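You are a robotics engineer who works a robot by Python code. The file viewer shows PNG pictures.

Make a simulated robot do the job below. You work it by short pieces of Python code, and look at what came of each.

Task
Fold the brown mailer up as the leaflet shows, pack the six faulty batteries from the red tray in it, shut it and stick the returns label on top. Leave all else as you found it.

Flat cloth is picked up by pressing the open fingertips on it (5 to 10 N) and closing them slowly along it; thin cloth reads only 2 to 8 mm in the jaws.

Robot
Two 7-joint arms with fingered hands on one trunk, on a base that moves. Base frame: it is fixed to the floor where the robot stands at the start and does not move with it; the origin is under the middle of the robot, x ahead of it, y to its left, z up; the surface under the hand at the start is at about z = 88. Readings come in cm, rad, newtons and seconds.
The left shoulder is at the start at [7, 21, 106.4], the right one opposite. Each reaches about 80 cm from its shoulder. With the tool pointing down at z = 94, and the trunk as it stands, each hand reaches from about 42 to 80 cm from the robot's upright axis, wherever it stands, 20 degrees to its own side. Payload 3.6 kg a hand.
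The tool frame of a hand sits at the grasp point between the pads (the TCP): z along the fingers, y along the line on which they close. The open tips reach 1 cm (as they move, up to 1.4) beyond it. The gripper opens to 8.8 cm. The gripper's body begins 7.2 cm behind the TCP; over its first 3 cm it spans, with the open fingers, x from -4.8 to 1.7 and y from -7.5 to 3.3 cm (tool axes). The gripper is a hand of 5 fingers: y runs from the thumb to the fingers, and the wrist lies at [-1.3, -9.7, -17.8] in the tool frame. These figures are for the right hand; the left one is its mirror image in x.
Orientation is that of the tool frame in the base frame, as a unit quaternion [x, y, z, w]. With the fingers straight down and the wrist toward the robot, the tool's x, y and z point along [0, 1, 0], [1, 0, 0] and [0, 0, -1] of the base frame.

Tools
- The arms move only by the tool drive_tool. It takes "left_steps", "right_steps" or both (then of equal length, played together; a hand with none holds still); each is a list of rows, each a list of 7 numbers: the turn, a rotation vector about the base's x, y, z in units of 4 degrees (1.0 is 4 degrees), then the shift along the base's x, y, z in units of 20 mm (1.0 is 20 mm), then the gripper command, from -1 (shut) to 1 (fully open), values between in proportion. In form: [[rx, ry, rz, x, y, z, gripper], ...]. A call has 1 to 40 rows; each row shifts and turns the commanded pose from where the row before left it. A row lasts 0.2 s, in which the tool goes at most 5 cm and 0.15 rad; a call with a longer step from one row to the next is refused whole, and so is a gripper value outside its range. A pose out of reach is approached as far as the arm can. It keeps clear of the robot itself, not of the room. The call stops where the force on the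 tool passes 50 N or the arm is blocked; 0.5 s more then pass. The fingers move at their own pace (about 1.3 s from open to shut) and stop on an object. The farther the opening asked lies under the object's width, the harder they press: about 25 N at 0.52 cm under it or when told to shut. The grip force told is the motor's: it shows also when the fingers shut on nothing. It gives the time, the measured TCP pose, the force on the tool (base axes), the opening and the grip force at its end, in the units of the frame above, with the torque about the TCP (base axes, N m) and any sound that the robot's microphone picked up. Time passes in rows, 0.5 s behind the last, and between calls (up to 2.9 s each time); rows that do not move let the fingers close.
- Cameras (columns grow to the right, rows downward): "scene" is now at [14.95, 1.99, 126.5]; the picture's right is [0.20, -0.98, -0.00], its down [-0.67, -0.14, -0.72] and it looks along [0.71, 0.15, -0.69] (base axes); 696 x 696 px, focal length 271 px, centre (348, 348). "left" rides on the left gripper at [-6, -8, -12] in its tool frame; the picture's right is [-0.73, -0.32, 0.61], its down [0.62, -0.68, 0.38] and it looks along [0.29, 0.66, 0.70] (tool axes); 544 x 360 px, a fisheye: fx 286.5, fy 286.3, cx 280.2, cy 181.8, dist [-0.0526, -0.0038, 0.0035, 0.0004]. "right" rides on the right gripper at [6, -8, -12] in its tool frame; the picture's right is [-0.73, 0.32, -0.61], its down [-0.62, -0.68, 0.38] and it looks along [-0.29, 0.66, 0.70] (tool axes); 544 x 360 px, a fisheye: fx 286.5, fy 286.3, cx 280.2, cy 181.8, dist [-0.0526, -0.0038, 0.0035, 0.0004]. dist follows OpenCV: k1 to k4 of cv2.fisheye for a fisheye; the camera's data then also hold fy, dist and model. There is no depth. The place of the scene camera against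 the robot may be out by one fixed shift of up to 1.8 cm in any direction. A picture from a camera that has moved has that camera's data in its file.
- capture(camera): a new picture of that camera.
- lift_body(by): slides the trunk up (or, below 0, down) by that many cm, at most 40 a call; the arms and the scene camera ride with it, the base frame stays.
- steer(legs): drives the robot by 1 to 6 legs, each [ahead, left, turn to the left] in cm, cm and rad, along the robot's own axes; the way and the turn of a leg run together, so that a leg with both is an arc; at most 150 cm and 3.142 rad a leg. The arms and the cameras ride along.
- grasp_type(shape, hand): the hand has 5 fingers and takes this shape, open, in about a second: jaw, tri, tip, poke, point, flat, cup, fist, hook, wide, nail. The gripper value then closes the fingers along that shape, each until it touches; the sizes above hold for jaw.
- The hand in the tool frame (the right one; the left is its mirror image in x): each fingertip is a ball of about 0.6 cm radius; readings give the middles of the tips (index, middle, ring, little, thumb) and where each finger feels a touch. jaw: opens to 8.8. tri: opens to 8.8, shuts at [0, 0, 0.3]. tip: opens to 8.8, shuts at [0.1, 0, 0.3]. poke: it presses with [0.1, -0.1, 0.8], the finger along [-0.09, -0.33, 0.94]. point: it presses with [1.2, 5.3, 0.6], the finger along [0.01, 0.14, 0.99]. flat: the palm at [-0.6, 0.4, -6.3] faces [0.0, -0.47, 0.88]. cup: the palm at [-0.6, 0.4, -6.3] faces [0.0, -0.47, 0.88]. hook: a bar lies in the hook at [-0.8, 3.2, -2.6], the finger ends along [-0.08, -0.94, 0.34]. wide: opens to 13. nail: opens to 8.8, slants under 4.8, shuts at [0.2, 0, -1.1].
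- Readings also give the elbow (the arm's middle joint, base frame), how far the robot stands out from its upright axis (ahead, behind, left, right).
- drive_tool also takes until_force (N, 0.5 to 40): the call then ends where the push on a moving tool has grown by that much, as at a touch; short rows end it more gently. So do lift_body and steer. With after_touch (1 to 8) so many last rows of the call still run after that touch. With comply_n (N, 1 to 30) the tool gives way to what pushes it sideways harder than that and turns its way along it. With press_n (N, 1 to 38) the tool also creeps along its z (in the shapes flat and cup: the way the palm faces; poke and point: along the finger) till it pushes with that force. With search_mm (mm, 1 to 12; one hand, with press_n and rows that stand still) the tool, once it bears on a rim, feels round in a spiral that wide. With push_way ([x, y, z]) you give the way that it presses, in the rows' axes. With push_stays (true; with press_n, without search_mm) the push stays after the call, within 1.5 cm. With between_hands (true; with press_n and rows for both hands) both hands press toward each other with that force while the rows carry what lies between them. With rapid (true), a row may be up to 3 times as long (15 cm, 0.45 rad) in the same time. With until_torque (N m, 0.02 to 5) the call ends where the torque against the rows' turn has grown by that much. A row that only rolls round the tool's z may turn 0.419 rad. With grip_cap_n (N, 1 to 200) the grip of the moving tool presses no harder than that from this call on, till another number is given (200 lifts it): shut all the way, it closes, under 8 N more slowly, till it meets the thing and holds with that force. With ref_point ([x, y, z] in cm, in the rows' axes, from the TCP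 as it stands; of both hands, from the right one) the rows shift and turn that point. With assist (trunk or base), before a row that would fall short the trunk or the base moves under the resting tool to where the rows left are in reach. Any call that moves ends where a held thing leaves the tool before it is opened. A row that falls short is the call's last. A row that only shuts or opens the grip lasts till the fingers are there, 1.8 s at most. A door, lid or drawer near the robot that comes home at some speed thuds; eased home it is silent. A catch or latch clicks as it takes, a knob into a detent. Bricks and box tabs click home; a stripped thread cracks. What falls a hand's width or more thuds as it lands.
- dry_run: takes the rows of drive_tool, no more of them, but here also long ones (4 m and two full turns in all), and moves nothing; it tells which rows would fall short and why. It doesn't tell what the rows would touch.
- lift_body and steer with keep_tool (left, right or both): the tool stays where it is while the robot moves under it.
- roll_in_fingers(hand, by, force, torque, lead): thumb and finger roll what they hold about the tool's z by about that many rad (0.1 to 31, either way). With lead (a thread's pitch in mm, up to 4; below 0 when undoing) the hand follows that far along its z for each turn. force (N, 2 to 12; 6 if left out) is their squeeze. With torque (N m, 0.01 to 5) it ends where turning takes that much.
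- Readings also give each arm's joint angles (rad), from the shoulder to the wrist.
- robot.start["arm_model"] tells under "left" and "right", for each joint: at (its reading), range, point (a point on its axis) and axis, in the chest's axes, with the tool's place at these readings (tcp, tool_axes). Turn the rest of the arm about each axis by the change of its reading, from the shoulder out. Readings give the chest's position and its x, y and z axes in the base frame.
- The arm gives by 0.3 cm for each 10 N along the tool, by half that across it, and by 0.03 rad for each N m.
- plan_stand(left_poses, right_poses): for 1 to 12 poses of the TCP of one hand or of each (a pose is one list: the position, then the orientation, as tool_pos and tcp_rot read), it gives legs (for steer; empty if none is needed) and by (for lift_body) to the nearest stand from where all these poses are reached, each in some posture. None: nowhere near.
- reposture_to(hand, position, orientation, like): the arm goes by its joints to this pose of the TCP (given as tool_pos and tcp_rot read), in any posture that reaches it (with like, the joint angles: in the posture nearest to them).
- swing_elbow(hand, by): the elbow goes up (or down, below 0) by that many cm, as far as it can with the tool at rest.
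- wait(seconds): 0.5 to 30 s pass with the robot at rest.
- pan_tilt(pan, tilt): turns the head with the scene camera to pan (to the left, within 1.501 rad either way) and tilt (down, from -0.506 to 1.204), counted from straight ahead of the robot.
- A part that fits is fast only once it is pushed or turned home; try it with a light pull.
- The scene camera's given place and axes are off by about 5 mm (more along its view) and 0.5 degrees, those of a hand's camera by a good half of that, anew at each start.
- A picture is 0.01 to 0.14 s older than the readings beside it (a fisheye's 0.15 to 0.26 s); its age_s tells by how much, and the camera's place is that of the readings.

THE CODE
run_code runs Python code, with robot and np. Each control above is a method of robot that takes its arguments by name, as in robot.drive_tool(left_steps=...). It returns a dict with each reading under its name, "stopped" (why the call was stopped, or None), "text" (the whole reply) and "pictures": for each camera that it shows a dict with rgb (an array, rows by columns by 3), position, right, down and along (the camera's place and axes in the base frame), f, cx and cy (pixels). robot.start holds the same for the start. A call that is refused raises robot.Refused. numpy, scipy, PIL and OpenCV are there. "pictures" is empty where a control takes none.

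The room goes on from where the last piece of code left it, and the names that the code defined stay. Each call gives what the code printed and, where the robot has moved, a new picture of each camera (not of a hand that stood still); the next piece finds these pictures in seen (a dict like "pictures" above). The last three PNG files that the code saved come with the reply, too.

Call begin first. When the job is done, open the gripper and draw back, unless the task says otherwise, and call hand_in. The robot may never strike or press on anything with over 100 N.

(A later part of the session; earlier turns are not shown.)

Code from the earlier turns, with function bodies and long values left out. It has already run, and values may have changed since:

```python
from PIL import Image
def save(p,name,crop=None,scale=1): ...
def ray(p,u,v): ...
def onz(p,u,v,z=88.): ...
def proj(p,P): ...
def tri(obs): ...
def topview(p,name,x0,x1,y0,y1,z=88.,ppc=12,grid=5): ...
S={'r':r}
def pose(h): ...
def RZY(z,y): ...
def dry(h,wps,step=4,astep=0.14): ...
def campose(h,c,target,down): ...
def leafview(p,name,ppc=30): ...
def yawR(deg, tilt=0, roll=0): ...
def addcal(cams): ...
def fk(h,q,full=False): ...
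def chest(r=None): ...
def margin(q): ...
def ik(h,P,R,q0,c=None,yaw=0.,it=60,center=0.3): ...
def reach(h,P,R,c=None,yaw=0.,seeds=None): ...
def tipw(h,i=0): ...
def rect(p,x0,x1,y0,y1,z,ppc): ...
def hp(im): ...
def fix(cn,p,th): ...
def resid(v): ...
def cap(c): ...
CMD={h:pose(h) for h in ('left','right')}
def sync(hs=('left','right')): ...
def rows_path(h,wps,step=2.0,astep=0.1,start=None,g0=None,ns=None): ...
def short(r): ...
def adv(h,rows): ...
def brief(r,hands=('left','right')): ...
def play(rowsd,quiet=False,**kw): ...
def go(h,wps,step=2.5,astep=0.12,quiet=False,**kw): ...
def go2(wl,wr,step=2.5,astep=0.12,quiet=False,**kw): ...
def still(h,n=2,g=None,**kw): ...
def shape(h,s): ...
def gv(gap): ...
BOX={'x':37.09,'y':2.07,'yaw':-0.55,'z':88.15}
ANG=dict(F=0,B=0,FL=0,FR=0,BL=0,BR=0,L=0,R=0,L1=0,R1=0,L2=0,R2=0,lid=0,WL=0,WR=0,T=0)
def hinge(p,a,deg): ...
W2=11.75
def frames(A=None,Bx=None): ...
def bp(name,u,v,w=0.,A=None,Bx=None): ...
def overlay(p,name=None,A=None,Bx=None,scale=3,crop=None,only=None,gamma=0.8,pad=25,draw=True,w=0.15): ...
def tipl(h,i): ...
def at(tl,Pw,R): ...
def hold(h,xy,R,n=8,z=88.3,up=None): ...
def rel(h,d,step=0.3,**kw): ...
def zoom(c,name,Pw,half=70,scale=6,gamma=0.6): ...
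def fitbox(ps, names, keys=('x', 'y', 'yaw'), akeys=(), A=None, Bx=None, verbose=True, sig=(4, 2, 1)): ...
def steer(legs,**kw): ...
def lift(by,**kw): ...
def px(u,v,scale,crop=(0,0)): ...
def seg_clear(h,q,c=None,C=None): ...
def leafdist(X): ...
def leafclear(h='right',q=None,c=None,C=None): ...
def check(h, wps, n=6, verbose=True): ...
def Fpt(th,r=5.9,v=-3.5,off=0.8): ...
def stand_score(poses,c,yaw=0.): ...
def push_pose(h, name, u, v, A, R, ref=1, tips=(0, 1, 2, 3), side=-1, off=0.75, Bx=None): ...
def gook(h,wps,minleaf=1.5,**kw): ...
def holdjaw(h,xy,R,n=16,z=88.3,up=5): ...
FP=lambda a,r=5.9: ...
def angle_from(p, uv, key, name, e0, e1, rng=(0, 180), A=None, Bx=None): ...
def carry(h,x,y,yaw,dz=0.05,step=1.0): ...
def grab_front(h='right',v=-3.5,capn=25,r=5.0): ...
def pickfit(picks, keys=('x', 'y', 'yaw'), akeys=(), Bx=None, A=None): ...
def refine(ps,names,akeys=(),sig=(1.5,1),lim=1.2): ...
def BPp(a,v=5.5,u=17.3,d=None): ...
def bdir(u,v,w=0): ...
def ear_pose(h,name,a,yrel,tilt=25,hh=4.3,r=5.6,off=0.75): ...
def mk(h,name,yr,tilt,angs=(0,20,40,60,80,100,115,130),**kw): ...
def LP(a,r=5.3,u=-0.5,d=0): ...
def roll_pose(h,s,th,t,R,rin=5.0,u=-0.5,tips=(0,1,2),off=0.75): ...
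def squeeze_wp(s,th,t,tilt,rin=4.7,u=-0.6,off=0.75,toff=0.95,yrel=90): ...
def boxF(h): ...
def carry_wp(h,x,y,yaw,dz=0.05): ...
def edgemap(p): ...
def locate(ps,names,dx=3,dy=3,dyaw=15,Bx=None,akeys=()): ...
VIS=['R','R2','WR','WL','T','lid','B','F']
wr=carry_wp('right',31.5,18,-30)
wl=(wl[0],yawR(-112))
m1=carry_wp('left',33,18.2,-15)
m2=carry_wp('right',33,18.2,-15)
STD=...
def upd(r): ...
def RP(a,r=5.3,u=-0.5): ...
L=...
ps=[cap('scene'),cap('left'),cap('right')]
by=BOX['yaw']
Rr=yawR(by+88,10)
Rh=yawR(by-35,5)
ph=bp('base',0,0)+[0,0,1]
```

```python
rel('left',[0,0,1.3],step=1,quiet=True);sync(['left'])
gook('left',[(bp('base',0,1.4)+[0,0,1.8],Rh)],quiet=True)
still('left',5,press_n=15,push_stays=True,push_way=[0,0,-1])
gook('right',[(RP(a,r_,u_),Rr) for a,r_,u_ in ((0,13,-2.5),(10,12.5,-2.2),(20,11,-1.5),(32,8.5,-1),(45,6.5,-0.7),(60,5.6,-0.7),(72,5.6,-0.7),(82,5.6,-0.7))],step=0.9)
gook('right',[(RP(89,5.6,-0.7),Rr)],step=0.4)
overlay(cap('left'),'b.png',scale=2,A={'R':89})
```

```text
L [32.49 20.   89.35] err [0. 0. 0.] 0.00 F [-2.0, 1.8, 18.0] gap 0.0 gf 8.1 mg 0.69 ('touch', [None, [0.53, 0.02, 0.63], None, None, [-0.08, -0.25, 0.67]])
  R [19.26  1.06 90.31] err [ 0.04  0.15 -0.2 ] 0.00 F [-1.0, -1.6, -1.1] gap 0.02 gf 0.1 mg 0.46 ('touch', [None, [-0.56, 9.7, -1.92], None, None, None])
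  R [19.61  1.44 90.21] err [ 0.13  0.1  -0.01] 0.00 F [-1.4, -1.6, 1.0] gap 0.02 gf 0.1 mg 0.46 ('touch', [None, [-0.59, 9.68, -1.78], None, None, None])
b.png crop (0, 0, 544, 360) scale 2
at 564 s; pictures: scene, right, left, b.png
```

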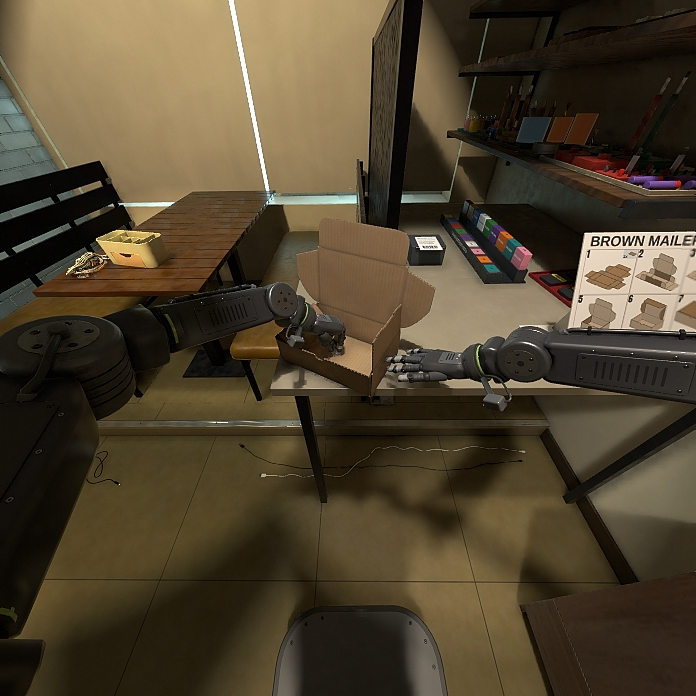

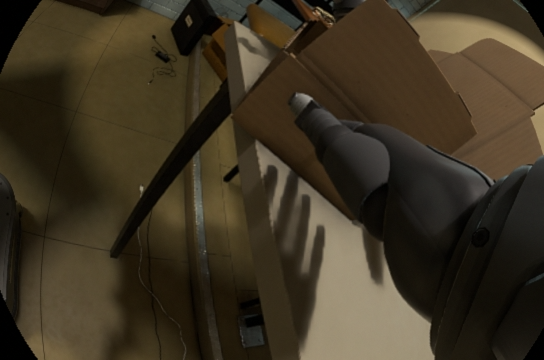

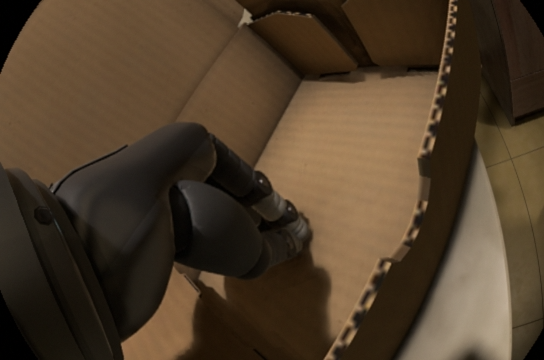

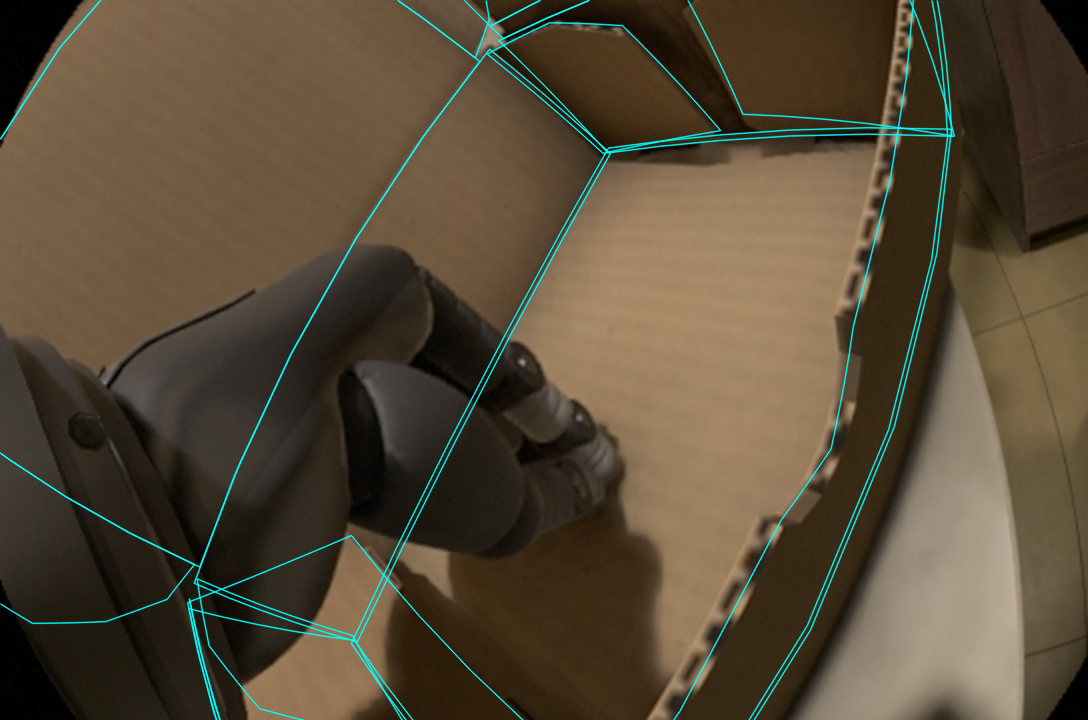

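```python
w=[roll_pose('right',-1,84,12,yawR(by+88,10),rin=2,u=-0.8),roll_pose('right',-1,86,28,yawR(by+88,10),rin=4.8,u=-0.8)]
w+=[roll_pose('right',-1,90,t,yawR(by+88,tt),u=-0.8) for t,tt in ((45,10),(60,8),(75,3),(90,-3),(105,-10),(118,-16))]
gook('right',w[:4],step=0.8);gook('right',w[4:],step=0.6)
overlay(cap('left'),'b.png',scale=2,A={'R':90,'R1':59,'R2':59},draw=False)
ti=tipl('right',1)
gook('right',[w[5],w[3],w[1],(at(ti,bp('base',-1,-19,15),w[1][1]),w[1][1])],step=1.5)
shape('right','jaw')
ps=[cap('scene'),cap('left'),cap('right')]
A={'R':65,'R1':38,'R2':37};overlay(ps[0],'a.png',scale=4,A=A);overlay(ps[2],'c.png',scale=2,A=A);
```

```text
R [22.14  6.18 95.98] err [ 0.15  0.31 -0.02] 0.01 F [-0.2, -0.3, 1.8] gap 0.02 gf 0.1 mg 0.54 ('touch', [None, [-0.88, 9.33, -1.59], None, None, None])
  R [22.37  6.89 95.15] err [0.01 0.35 0.13] 0.01 F [1.4, -0.3, 4.6] gap 0.02 gf 0.1 mg 0.50 ('touch', [None, [-0.94, 8.78, -1.16], None, None, None])
b.png crop (0, 0, 544, 360) scale 2
  R [ 16.28  -3.63 100.3 ] err [0.08 0.17 0.05] 0.00 F [-0.2, 0.4, 0.2] gap 0.02 gf 0.1 mg 0.46 
a.png crop (249, 192, 460, 421) scale 4
c.png crop (0, 0, 544, 360) scale 2
at 575 s; pictures: scene, right, b.png, a.png, c.png
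```

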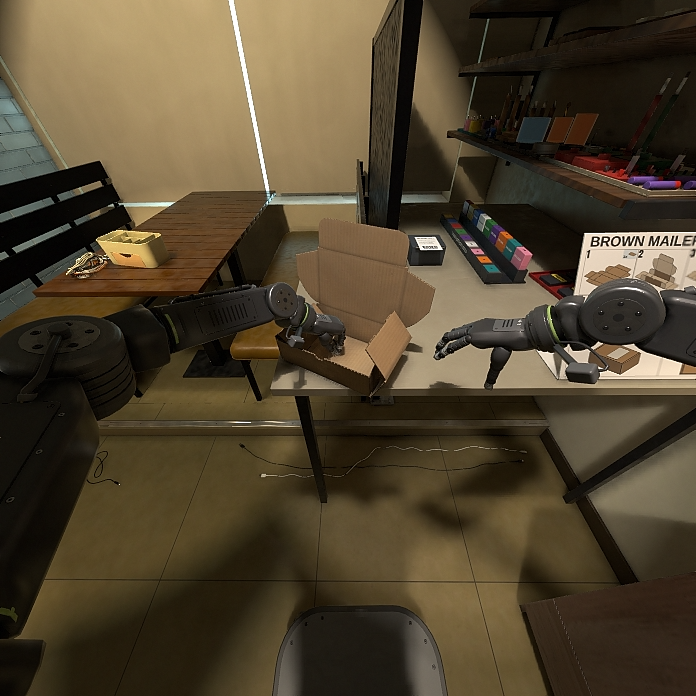

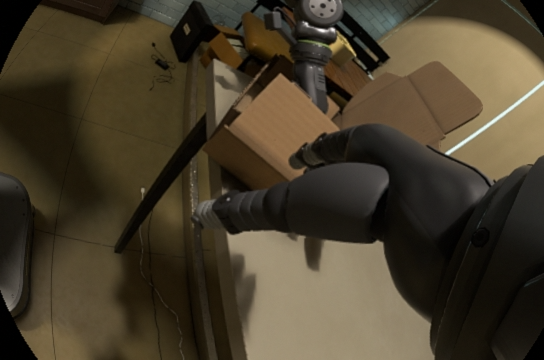

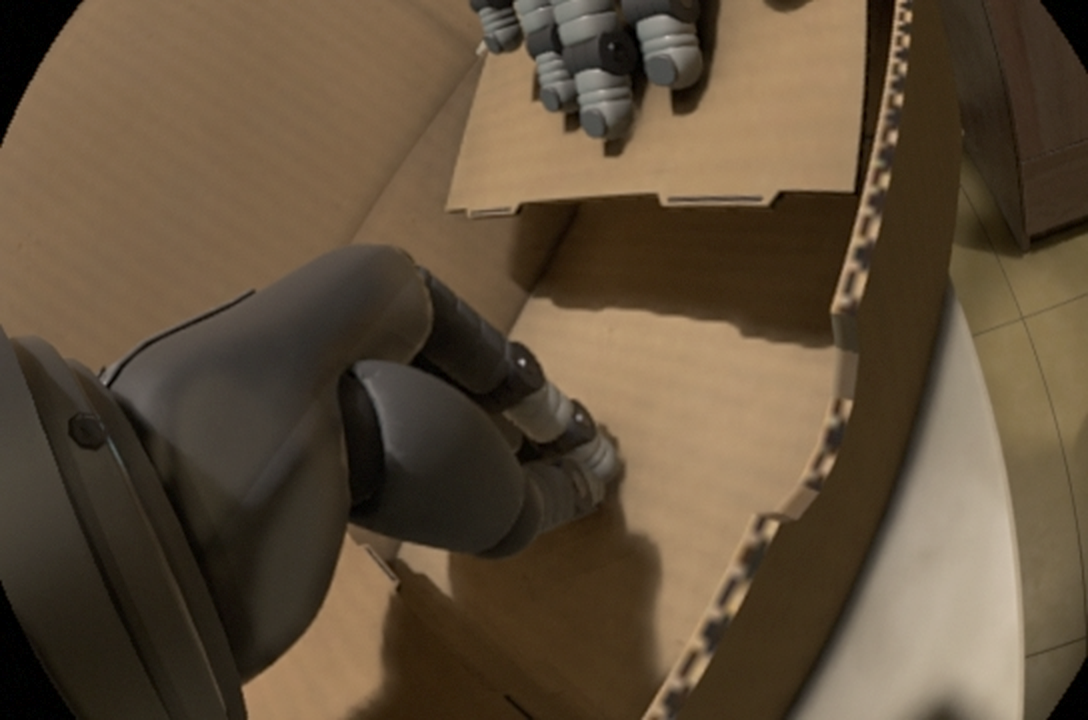

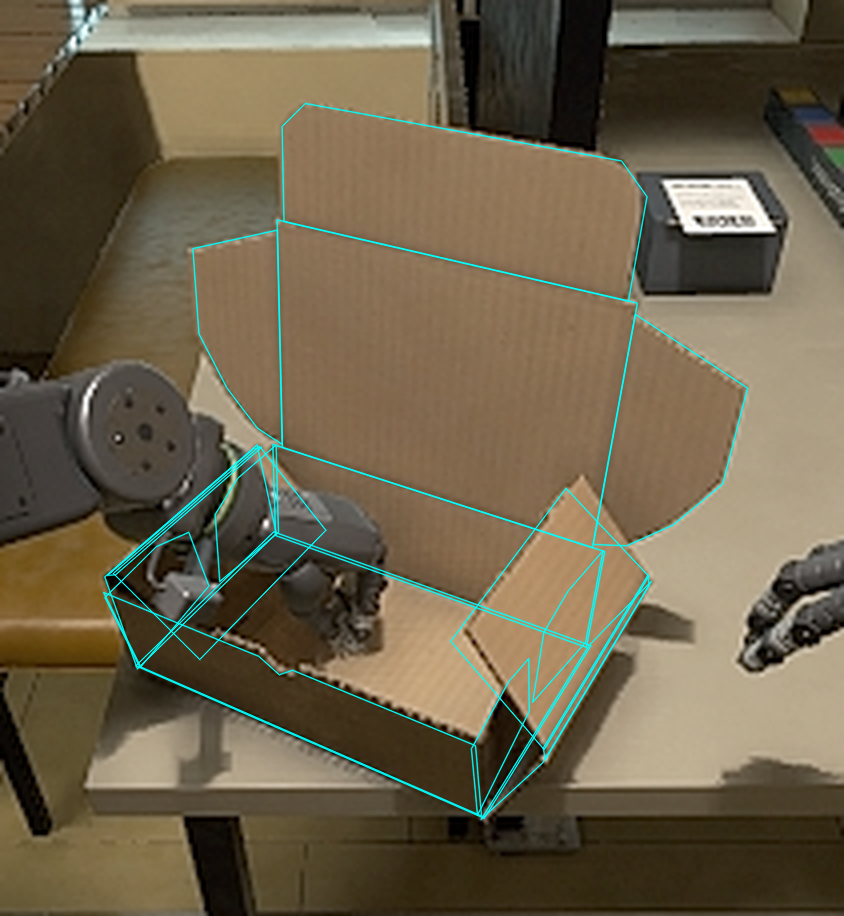

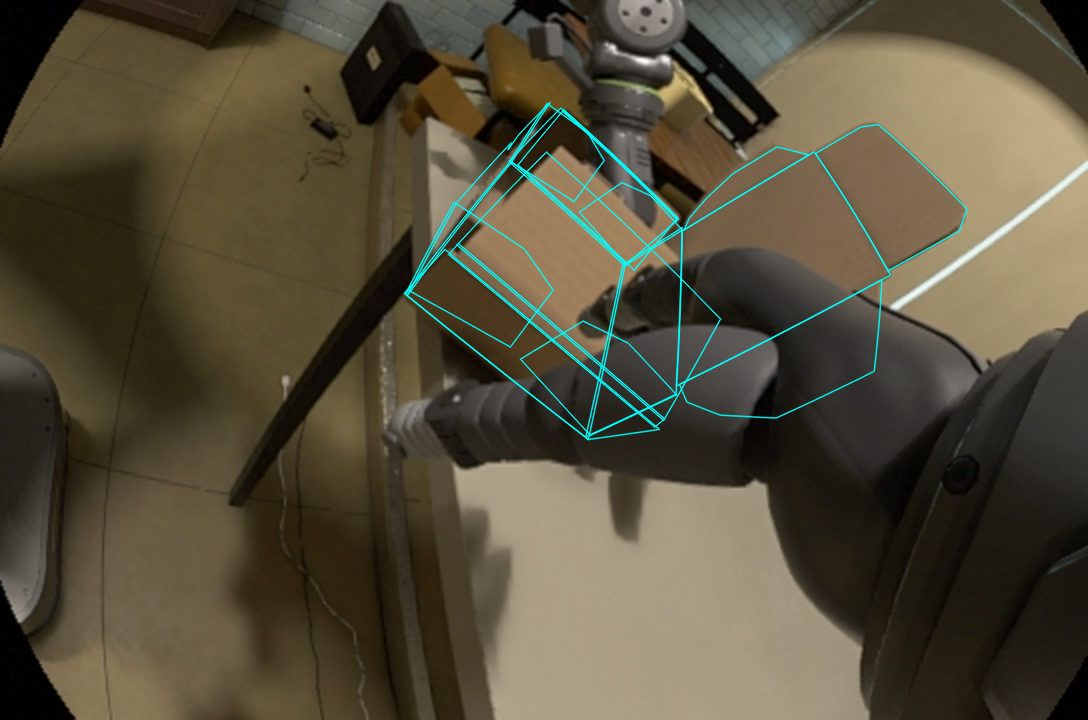

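```python
r=still('right',3,1.0,grip_cap_n=14,quiet=True);print(r['right_fingertips'])
seq=[(65,68,35),(78,80,35),(90,95,35),(90,108,30),(90,120,25),(90,130,20),(90,140,15),(90,150,11),(90,160,7),(90,170,3)]
W=[squeeze_wp(-1,*x,u=0.3) for x in seq]
gook('right',[(W[0][0]+bdir(0,-2.5,3),W[0][1],1.0)],step=1.5);gook('right',W[:3],step=0.6)
gook('right',W[3:7],step=0.4,astep=0.05)
ims=[]
for k in range(7,10):
    r=gook('right',[W[k]],step=0.3,astep=0.04);print(boxF('right'))
    ims.append(overlay(cap('left'),None,scale=4,crop=(220,0,480,110),gamma=0.6,draw=False))
Image.fromarray(np.vstack(ims)).save('a.png')
```

```text
[[0.54, 4.92, 0.2], [-0.92, 4.94, 0.34], [-2.34, 5.12, 0.1], [-3.6, 4.79, -1.59], [-0.01, -5.05, 0.18]]
  R [ 22.93   4.81 100.96] err [0.13 0.41 0.03] 0.00 F [0.1, 0.4, 0.4] gap 8.55 gf 0.0 mg 0.56 
  R [26.44 10.94 94.32] err [0.07 0.32 0.17] 0.01 F [0.5, -0.9, 2.2] gap 6.47 gf 0.1 mg 0.62 ('touch', [[0.49, 3.51, 0.7], [-0.94, 3.43, 0.76], None, None, [-0.02, -3.36, 0.61]])
  R [26.23 10.72 91.99] err [0.07 0.45 0.02] 0.00 F [-0.9, -2.8, 2.7] gap 4.14 gf 5.4 mg 0.39 ('touch', [[0.5, 2.18, 0.6], [-0.84, 2.27, 0.6], None, None, [0.0, -2.21, 0.39]])
  R [26.12 10.03 91.77] err [ 0.09 -0.    0.18] 0.01 F [-2.1, -3.1, 1.6] gap 3.19 gf 3.0 mg 0.33 ('touch', [[0.54, 1.56, 0.43], [-0.86, 1.72, 0.46], None, None, [0.16, -1.67, 0.29]])
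[-0.28 -3.73  1.6 ]
  R [25.84  9.99 91.43] err [-0.03  0.23  0.16] 0.00 F [-2.5, -4.3, 2.9] gap 2.53 gf 4.1 mg 0.30 ('touch', [[0.49, 1.21, 0.49], [-0.91, 1.13, 0.39], None, None, [0.01, -1.43, 0.24]])
[-0.03 -4.97  2.9 ]
  R [25.78  9.79 91.1 ] err [0.08 0.34 0.07] 0.00 F [-0.4, -3.0, 2.4] gap 2.17 gf 11.0 mg 0.30 ('touch', [[0.44, 1.18, 0.42], [-0.9, 1.16, 0.42], [-2.33, 1.19, 0.06], None, [0.02, -1.02, 0.17]])
[ 1.14 -2.8   2.4 ]
at 588 s; pictures: scene, right, a.png
```

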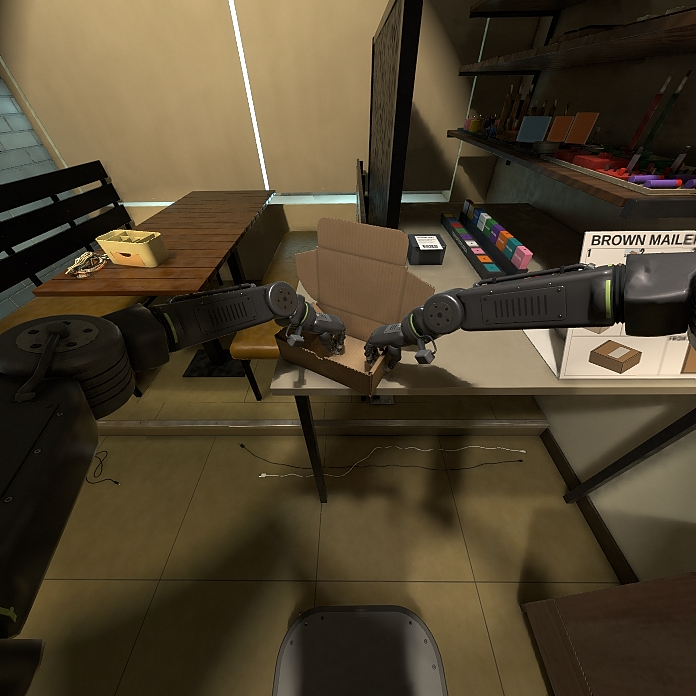

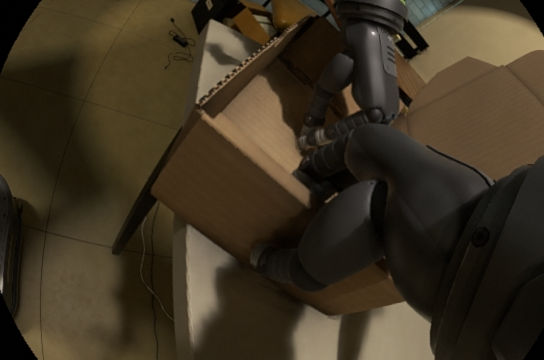

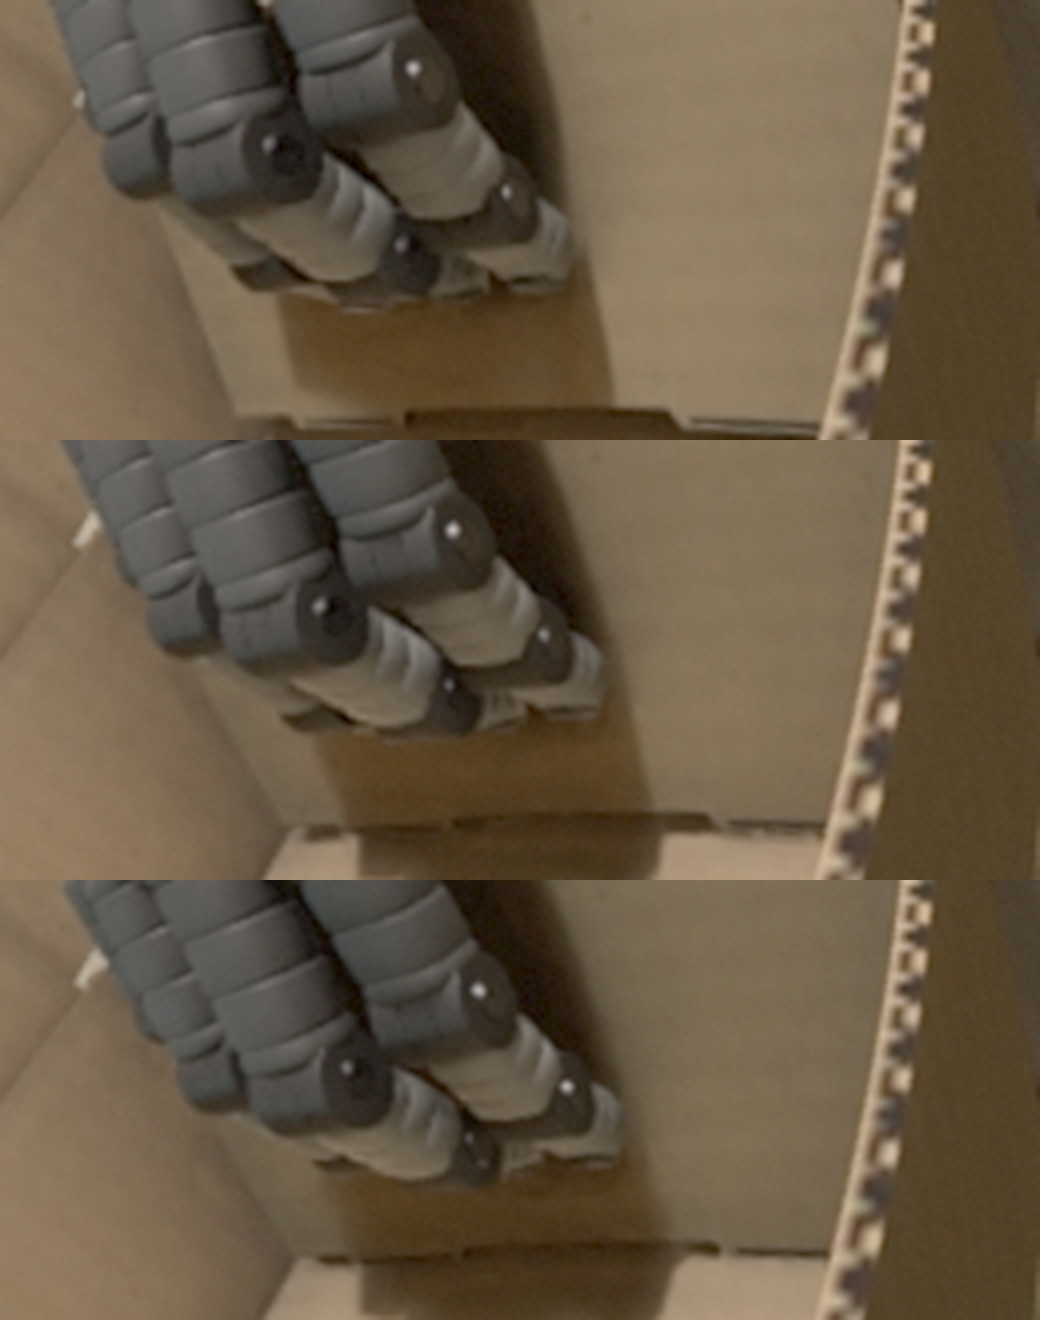

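```python
Wf=squeeze_wp(-1,90,178,0,u=0.3)
ims=[]
def shot(): ims.append(overlay(cap('left'),None,scale=5,crop=(260,55,460,115),gamma=0.6,draw=False))
r=gook('right',[(Wf[0]+bdir(0,-0.3,0),Wf[1],gv(1.3))],step=0.2,astep=0.03);print(boxF('right'));shot()
for cp in (18,25):
    r=still('right',4,-1,grip_cap_n=cp);print(boxF('right'),r['right_fingertips'][1],r['right_fingertips'][4]);shot()
Image.fromarray(np.vstack(ims)).save('a.png');overlay(cap('right'),'b.png',scale=2,draw=False);
```

```text
R [25.62  9.6  91.17] err [0.22 0.67 0.28] 0.01 F [6.2, 5.4, 5.7] gap 1.99 gf 14.2 mg 0.33 ('touch', [[0.52, 1.27, 0.46], [-0.92, 1.37, 0.4], [-2.32, 1.18, 0.12], [-3.59, 0.86, -0.91], [0.0, -0.99, 0.22]])
[2.69 7.77 5.7 ]
  R [25.59  9.56 91.14] err [0.19 0.63 0.25] 0.01 F [5.3, 3.9, 4.4] gap 1.93 gf 18.3 mg 0.33 ('touch', [[0.43, 1.22, 0.4], [-0.99, 1.24, 0.4], [-2.28, 1.24, 0.07], [-3.43, 0.87, -0.98], [0.03, -0.89, 0.15]])
[2.3  6.87 5.1 ] [-0.87, 1.59, 0.18] [0.01, -1.31, 0.23]
  R [25.62  9.38 91.13] err [0.22 0.45 0.24] 0.01 F [3.6, 1.8, 4.0] gap 1.69 gf 25.0 mg 0.33 ('touch', [[0.46, 1.0, 0.35], [-0.81, 1.03, 0.27], [-2.3, 1.01, 0.1], [-3.65, 0.79, -0.95], [0.04, -0.86, 0.11]])
[2.21 4.54 4.61] [-0.89, 1.46, 0.16] [-0.01, -1.14, 0.18]
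b.png crop (0, 0, 544, 360) scale 2
at 592 s; pictures: scene, right, a.png, b.png
```

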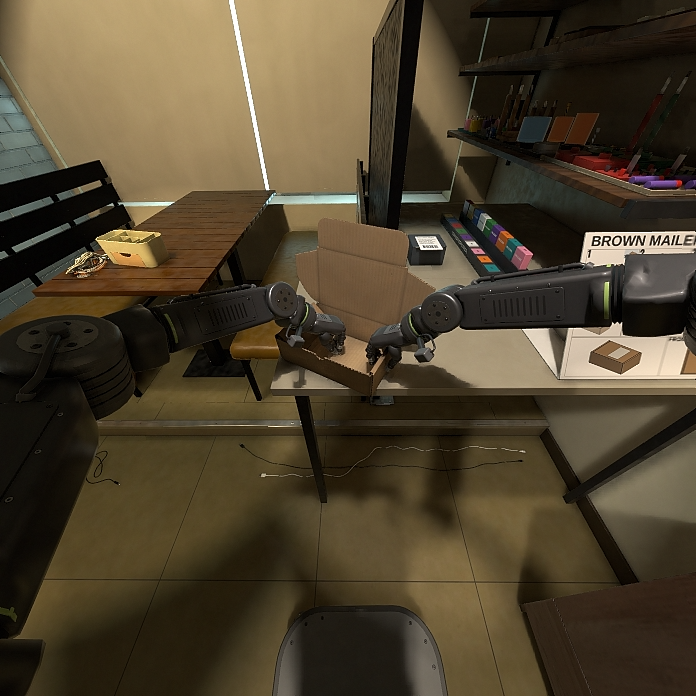

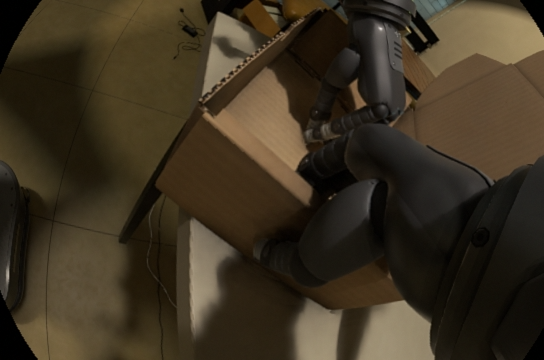

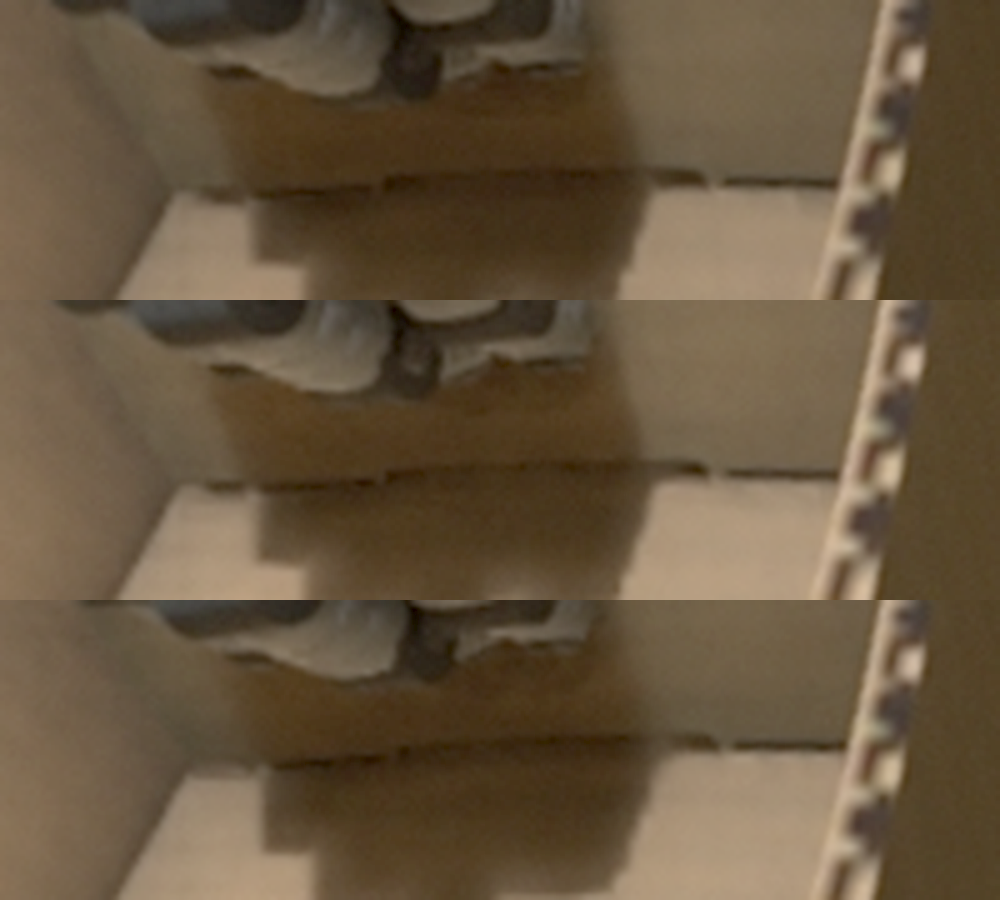

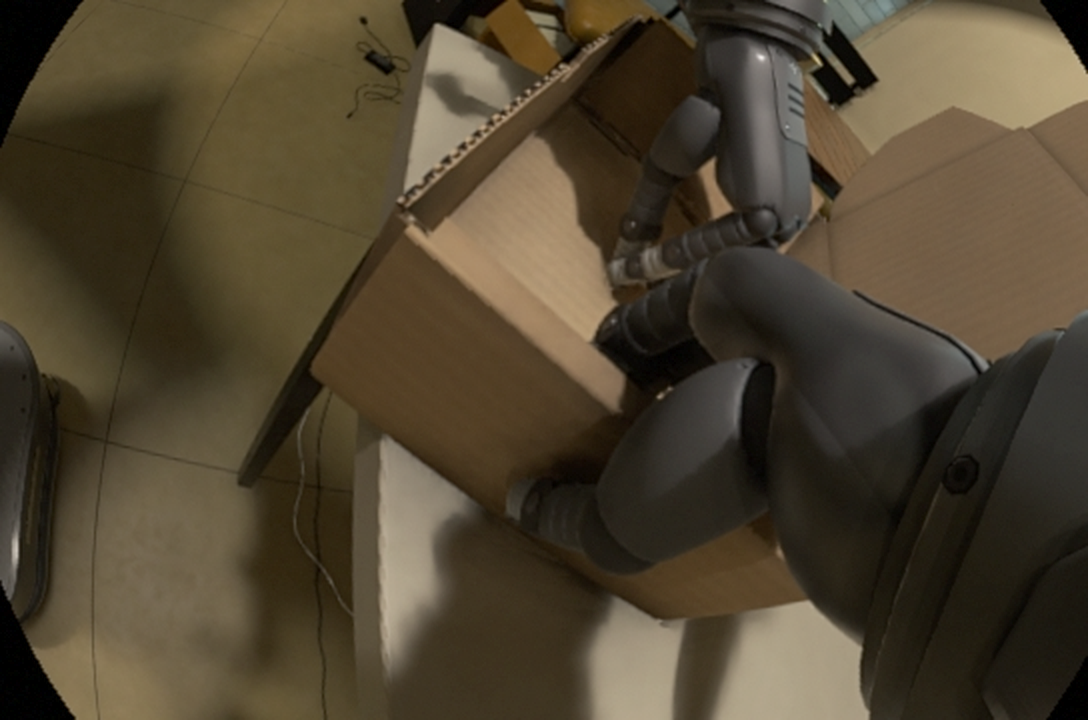

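```python
ims=[]
def st(h='right'): r=S['r'];print('   F',boxF(h),'tips',r[h+'_fingertips'][1],r[h+'_fingertips'][4])
r=rel('right',[0,0,0.3],step=0.1);r=still('right',3);st();shot()
r=go('right',[(CMD['right'][0]+[0,0,0.1],yawR(by+90,7))],astep=0.03);r=still('right',3);st();shot()
Image.fromarray(np.vstack(ims)).save('a.png');overlay(cap('right'),'b.png',scale=2,draw=False);
```

```text
R [25.32  9.23 90.95] err [-0.08  0.3  -0.24] 0.01 F [-1.5, -4.3, -0.9] gap 1.02 gf 25.2 mg 0.33 ('touch', [[0.43, 0.54, 0.25], [-0.98, 0.54, 0.14], [-2.29, 0.52, -0.28], [-3.49, 0.54, -1.08], [0.0, -0.35, 0.12]])
  R [25.31  9.22 90.98] err [-0.09  0.29 -0.21] 0.01 F [-1.3, -1.6, 0.0] gap 1.01 gf 25.1 mg 0.33 ('touch', [[0.36, 0.45, 0.24], [-0.92, 0.44, 0.19], [-2.28, 0.5, -0.18], [-3.52, 0.5, -1.0], [0.05, -0.45, 0.15]])
   F [ 0.9  -3.07 -0.25] tips [-0.99, 0.85, 0.22] [-0.01, -0.79, 0.07]
  R [25.36  9.28 91.03] err [-0.04  0.35 -0.26] 0.01 F [-1.0, -3.8, 0.8] gap 0.96 gf 25.2 mg 0.36 ('touch', [[0.39, 0.37, 0.19], [-0.87, 0.55, 0.12], [-2.33, 0.49, -0.17], [-3.59, 0.59, -1.16], [0.05, -0.45, 0.09]])
  R [25.35  9.29 91.03] err [-0.05  0.36 -0.26] 0.01 F [-1.2, -3.4, 0.6] gap 0.96 gf 24.7 mg 0.36 ('touch', [[0.4, 0.46, 0.2], [-0.84, 0.47, 0.12], [-2.35, 0.49, -0.19], [-3.61, 0.62, -1.08], [0.03, -0.49, 0.19]])
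   F [ 0.84 -3.67 -0.11] tips [-0.88, 0.73, 0.09] [-0.01, -0.79, 0.07]
b.png crop (0, 0, 544, 360) scale 2
at 597 s; pictures: scene, right, a.png, b.png
```

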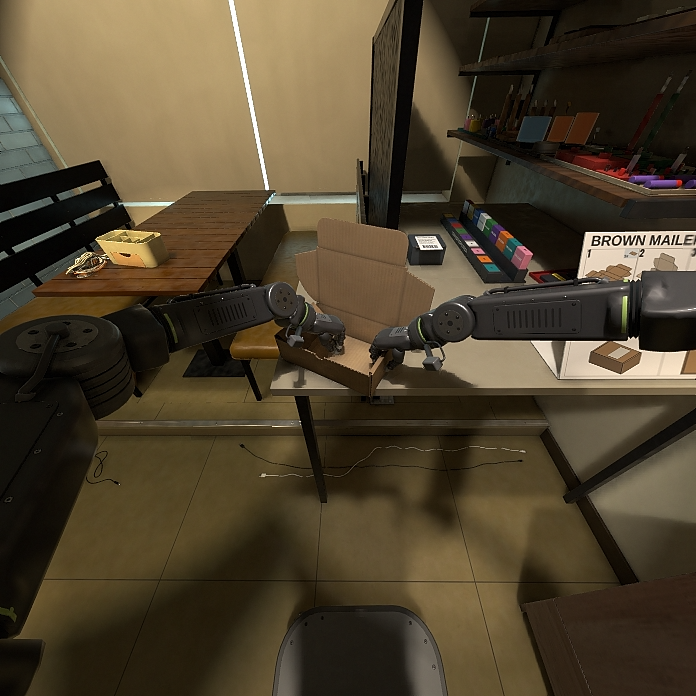

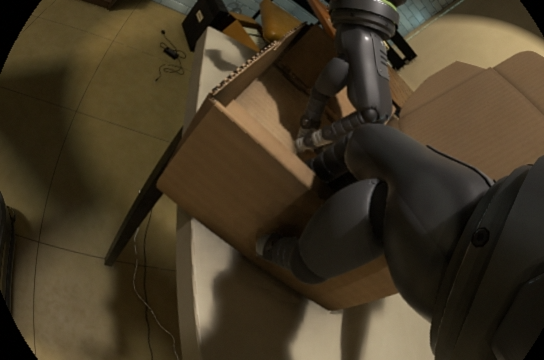

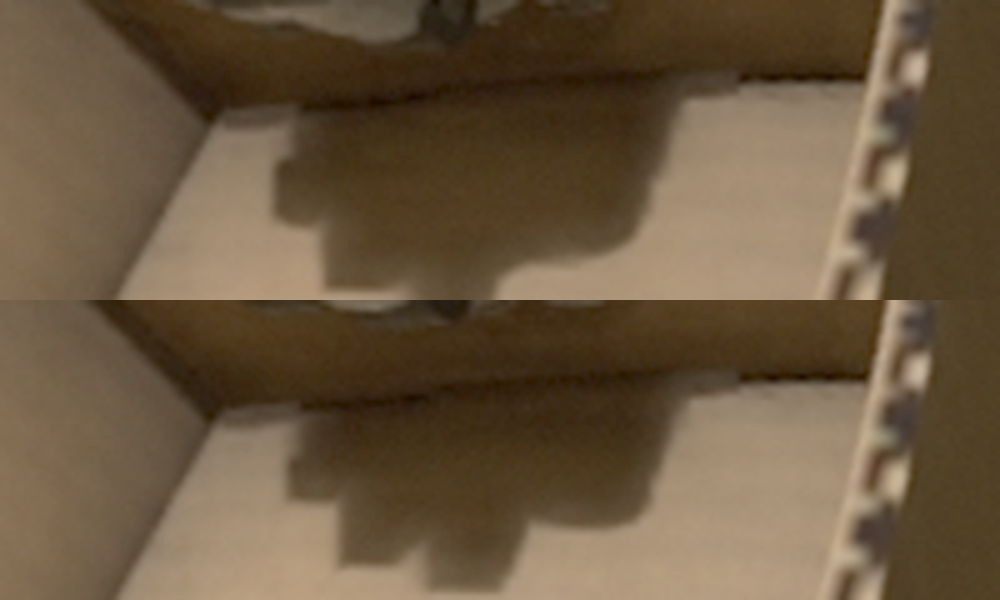

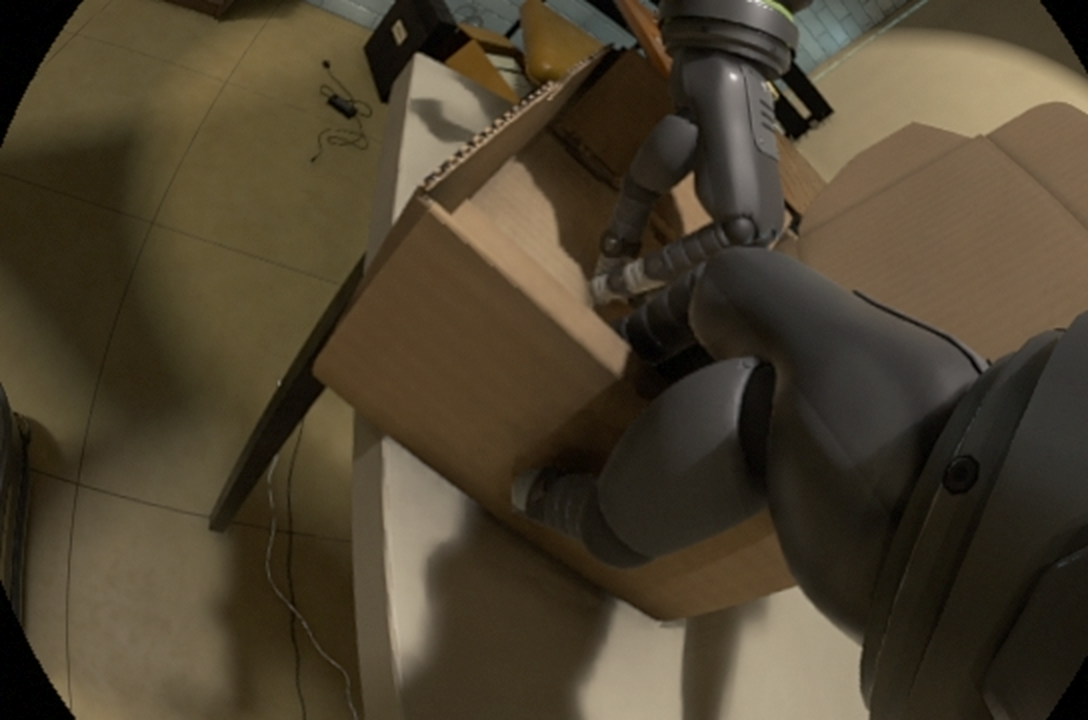

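```python
import inspect
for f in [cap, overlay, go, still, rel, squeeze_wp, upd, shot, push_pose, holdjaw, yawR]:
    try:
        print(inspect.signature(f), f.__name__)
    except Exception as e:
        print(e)
ps={c:cap(c) for c in ['scene','left','right']}
from PIL import Image
for c in ps:
    im=Image.fromarray(ps[c]['rgb'])
    im=im.resize((im.width*2,im.height*2),Image.LANCZOS)
    im.save(f'/tmp/n_{c}.png')
print(pose('right'),pose('left'))
print(BOX,ANG)
```

```text
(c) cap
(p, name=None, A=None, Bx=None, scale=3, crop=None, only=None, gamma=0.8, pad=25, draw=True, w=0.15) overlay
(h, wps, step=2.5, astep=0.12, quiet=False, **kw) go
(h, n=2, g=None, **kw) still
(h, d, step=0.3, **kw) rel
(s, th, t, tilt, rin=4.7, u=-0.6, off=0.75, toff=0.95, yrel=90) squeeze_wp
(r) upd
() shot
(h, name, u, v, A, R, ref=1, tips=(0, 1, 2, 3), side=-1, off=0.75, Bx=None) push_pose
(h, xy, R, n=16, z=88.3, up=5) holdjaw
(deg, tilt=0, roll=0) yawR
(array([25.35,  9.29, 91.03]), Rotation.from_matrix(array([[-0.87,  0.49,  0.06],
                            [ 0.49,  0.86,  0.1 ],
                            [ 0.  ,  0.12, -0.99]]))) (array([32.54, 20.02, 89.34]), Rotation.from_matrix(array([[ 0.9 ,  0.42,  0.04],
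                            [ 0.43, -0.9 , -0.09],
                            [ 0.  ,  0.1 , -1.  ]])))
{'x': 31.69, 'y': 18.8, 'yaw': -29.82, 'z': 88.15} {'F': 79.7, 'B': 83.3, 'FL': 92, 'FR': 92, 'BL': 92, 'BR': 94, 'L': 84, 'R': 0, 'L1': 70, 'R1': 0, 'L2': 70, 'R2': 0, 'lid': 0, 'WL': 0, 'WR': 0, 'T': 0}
at 597 s; pictures: n_scene.png, n_left.png, n_right.png
```

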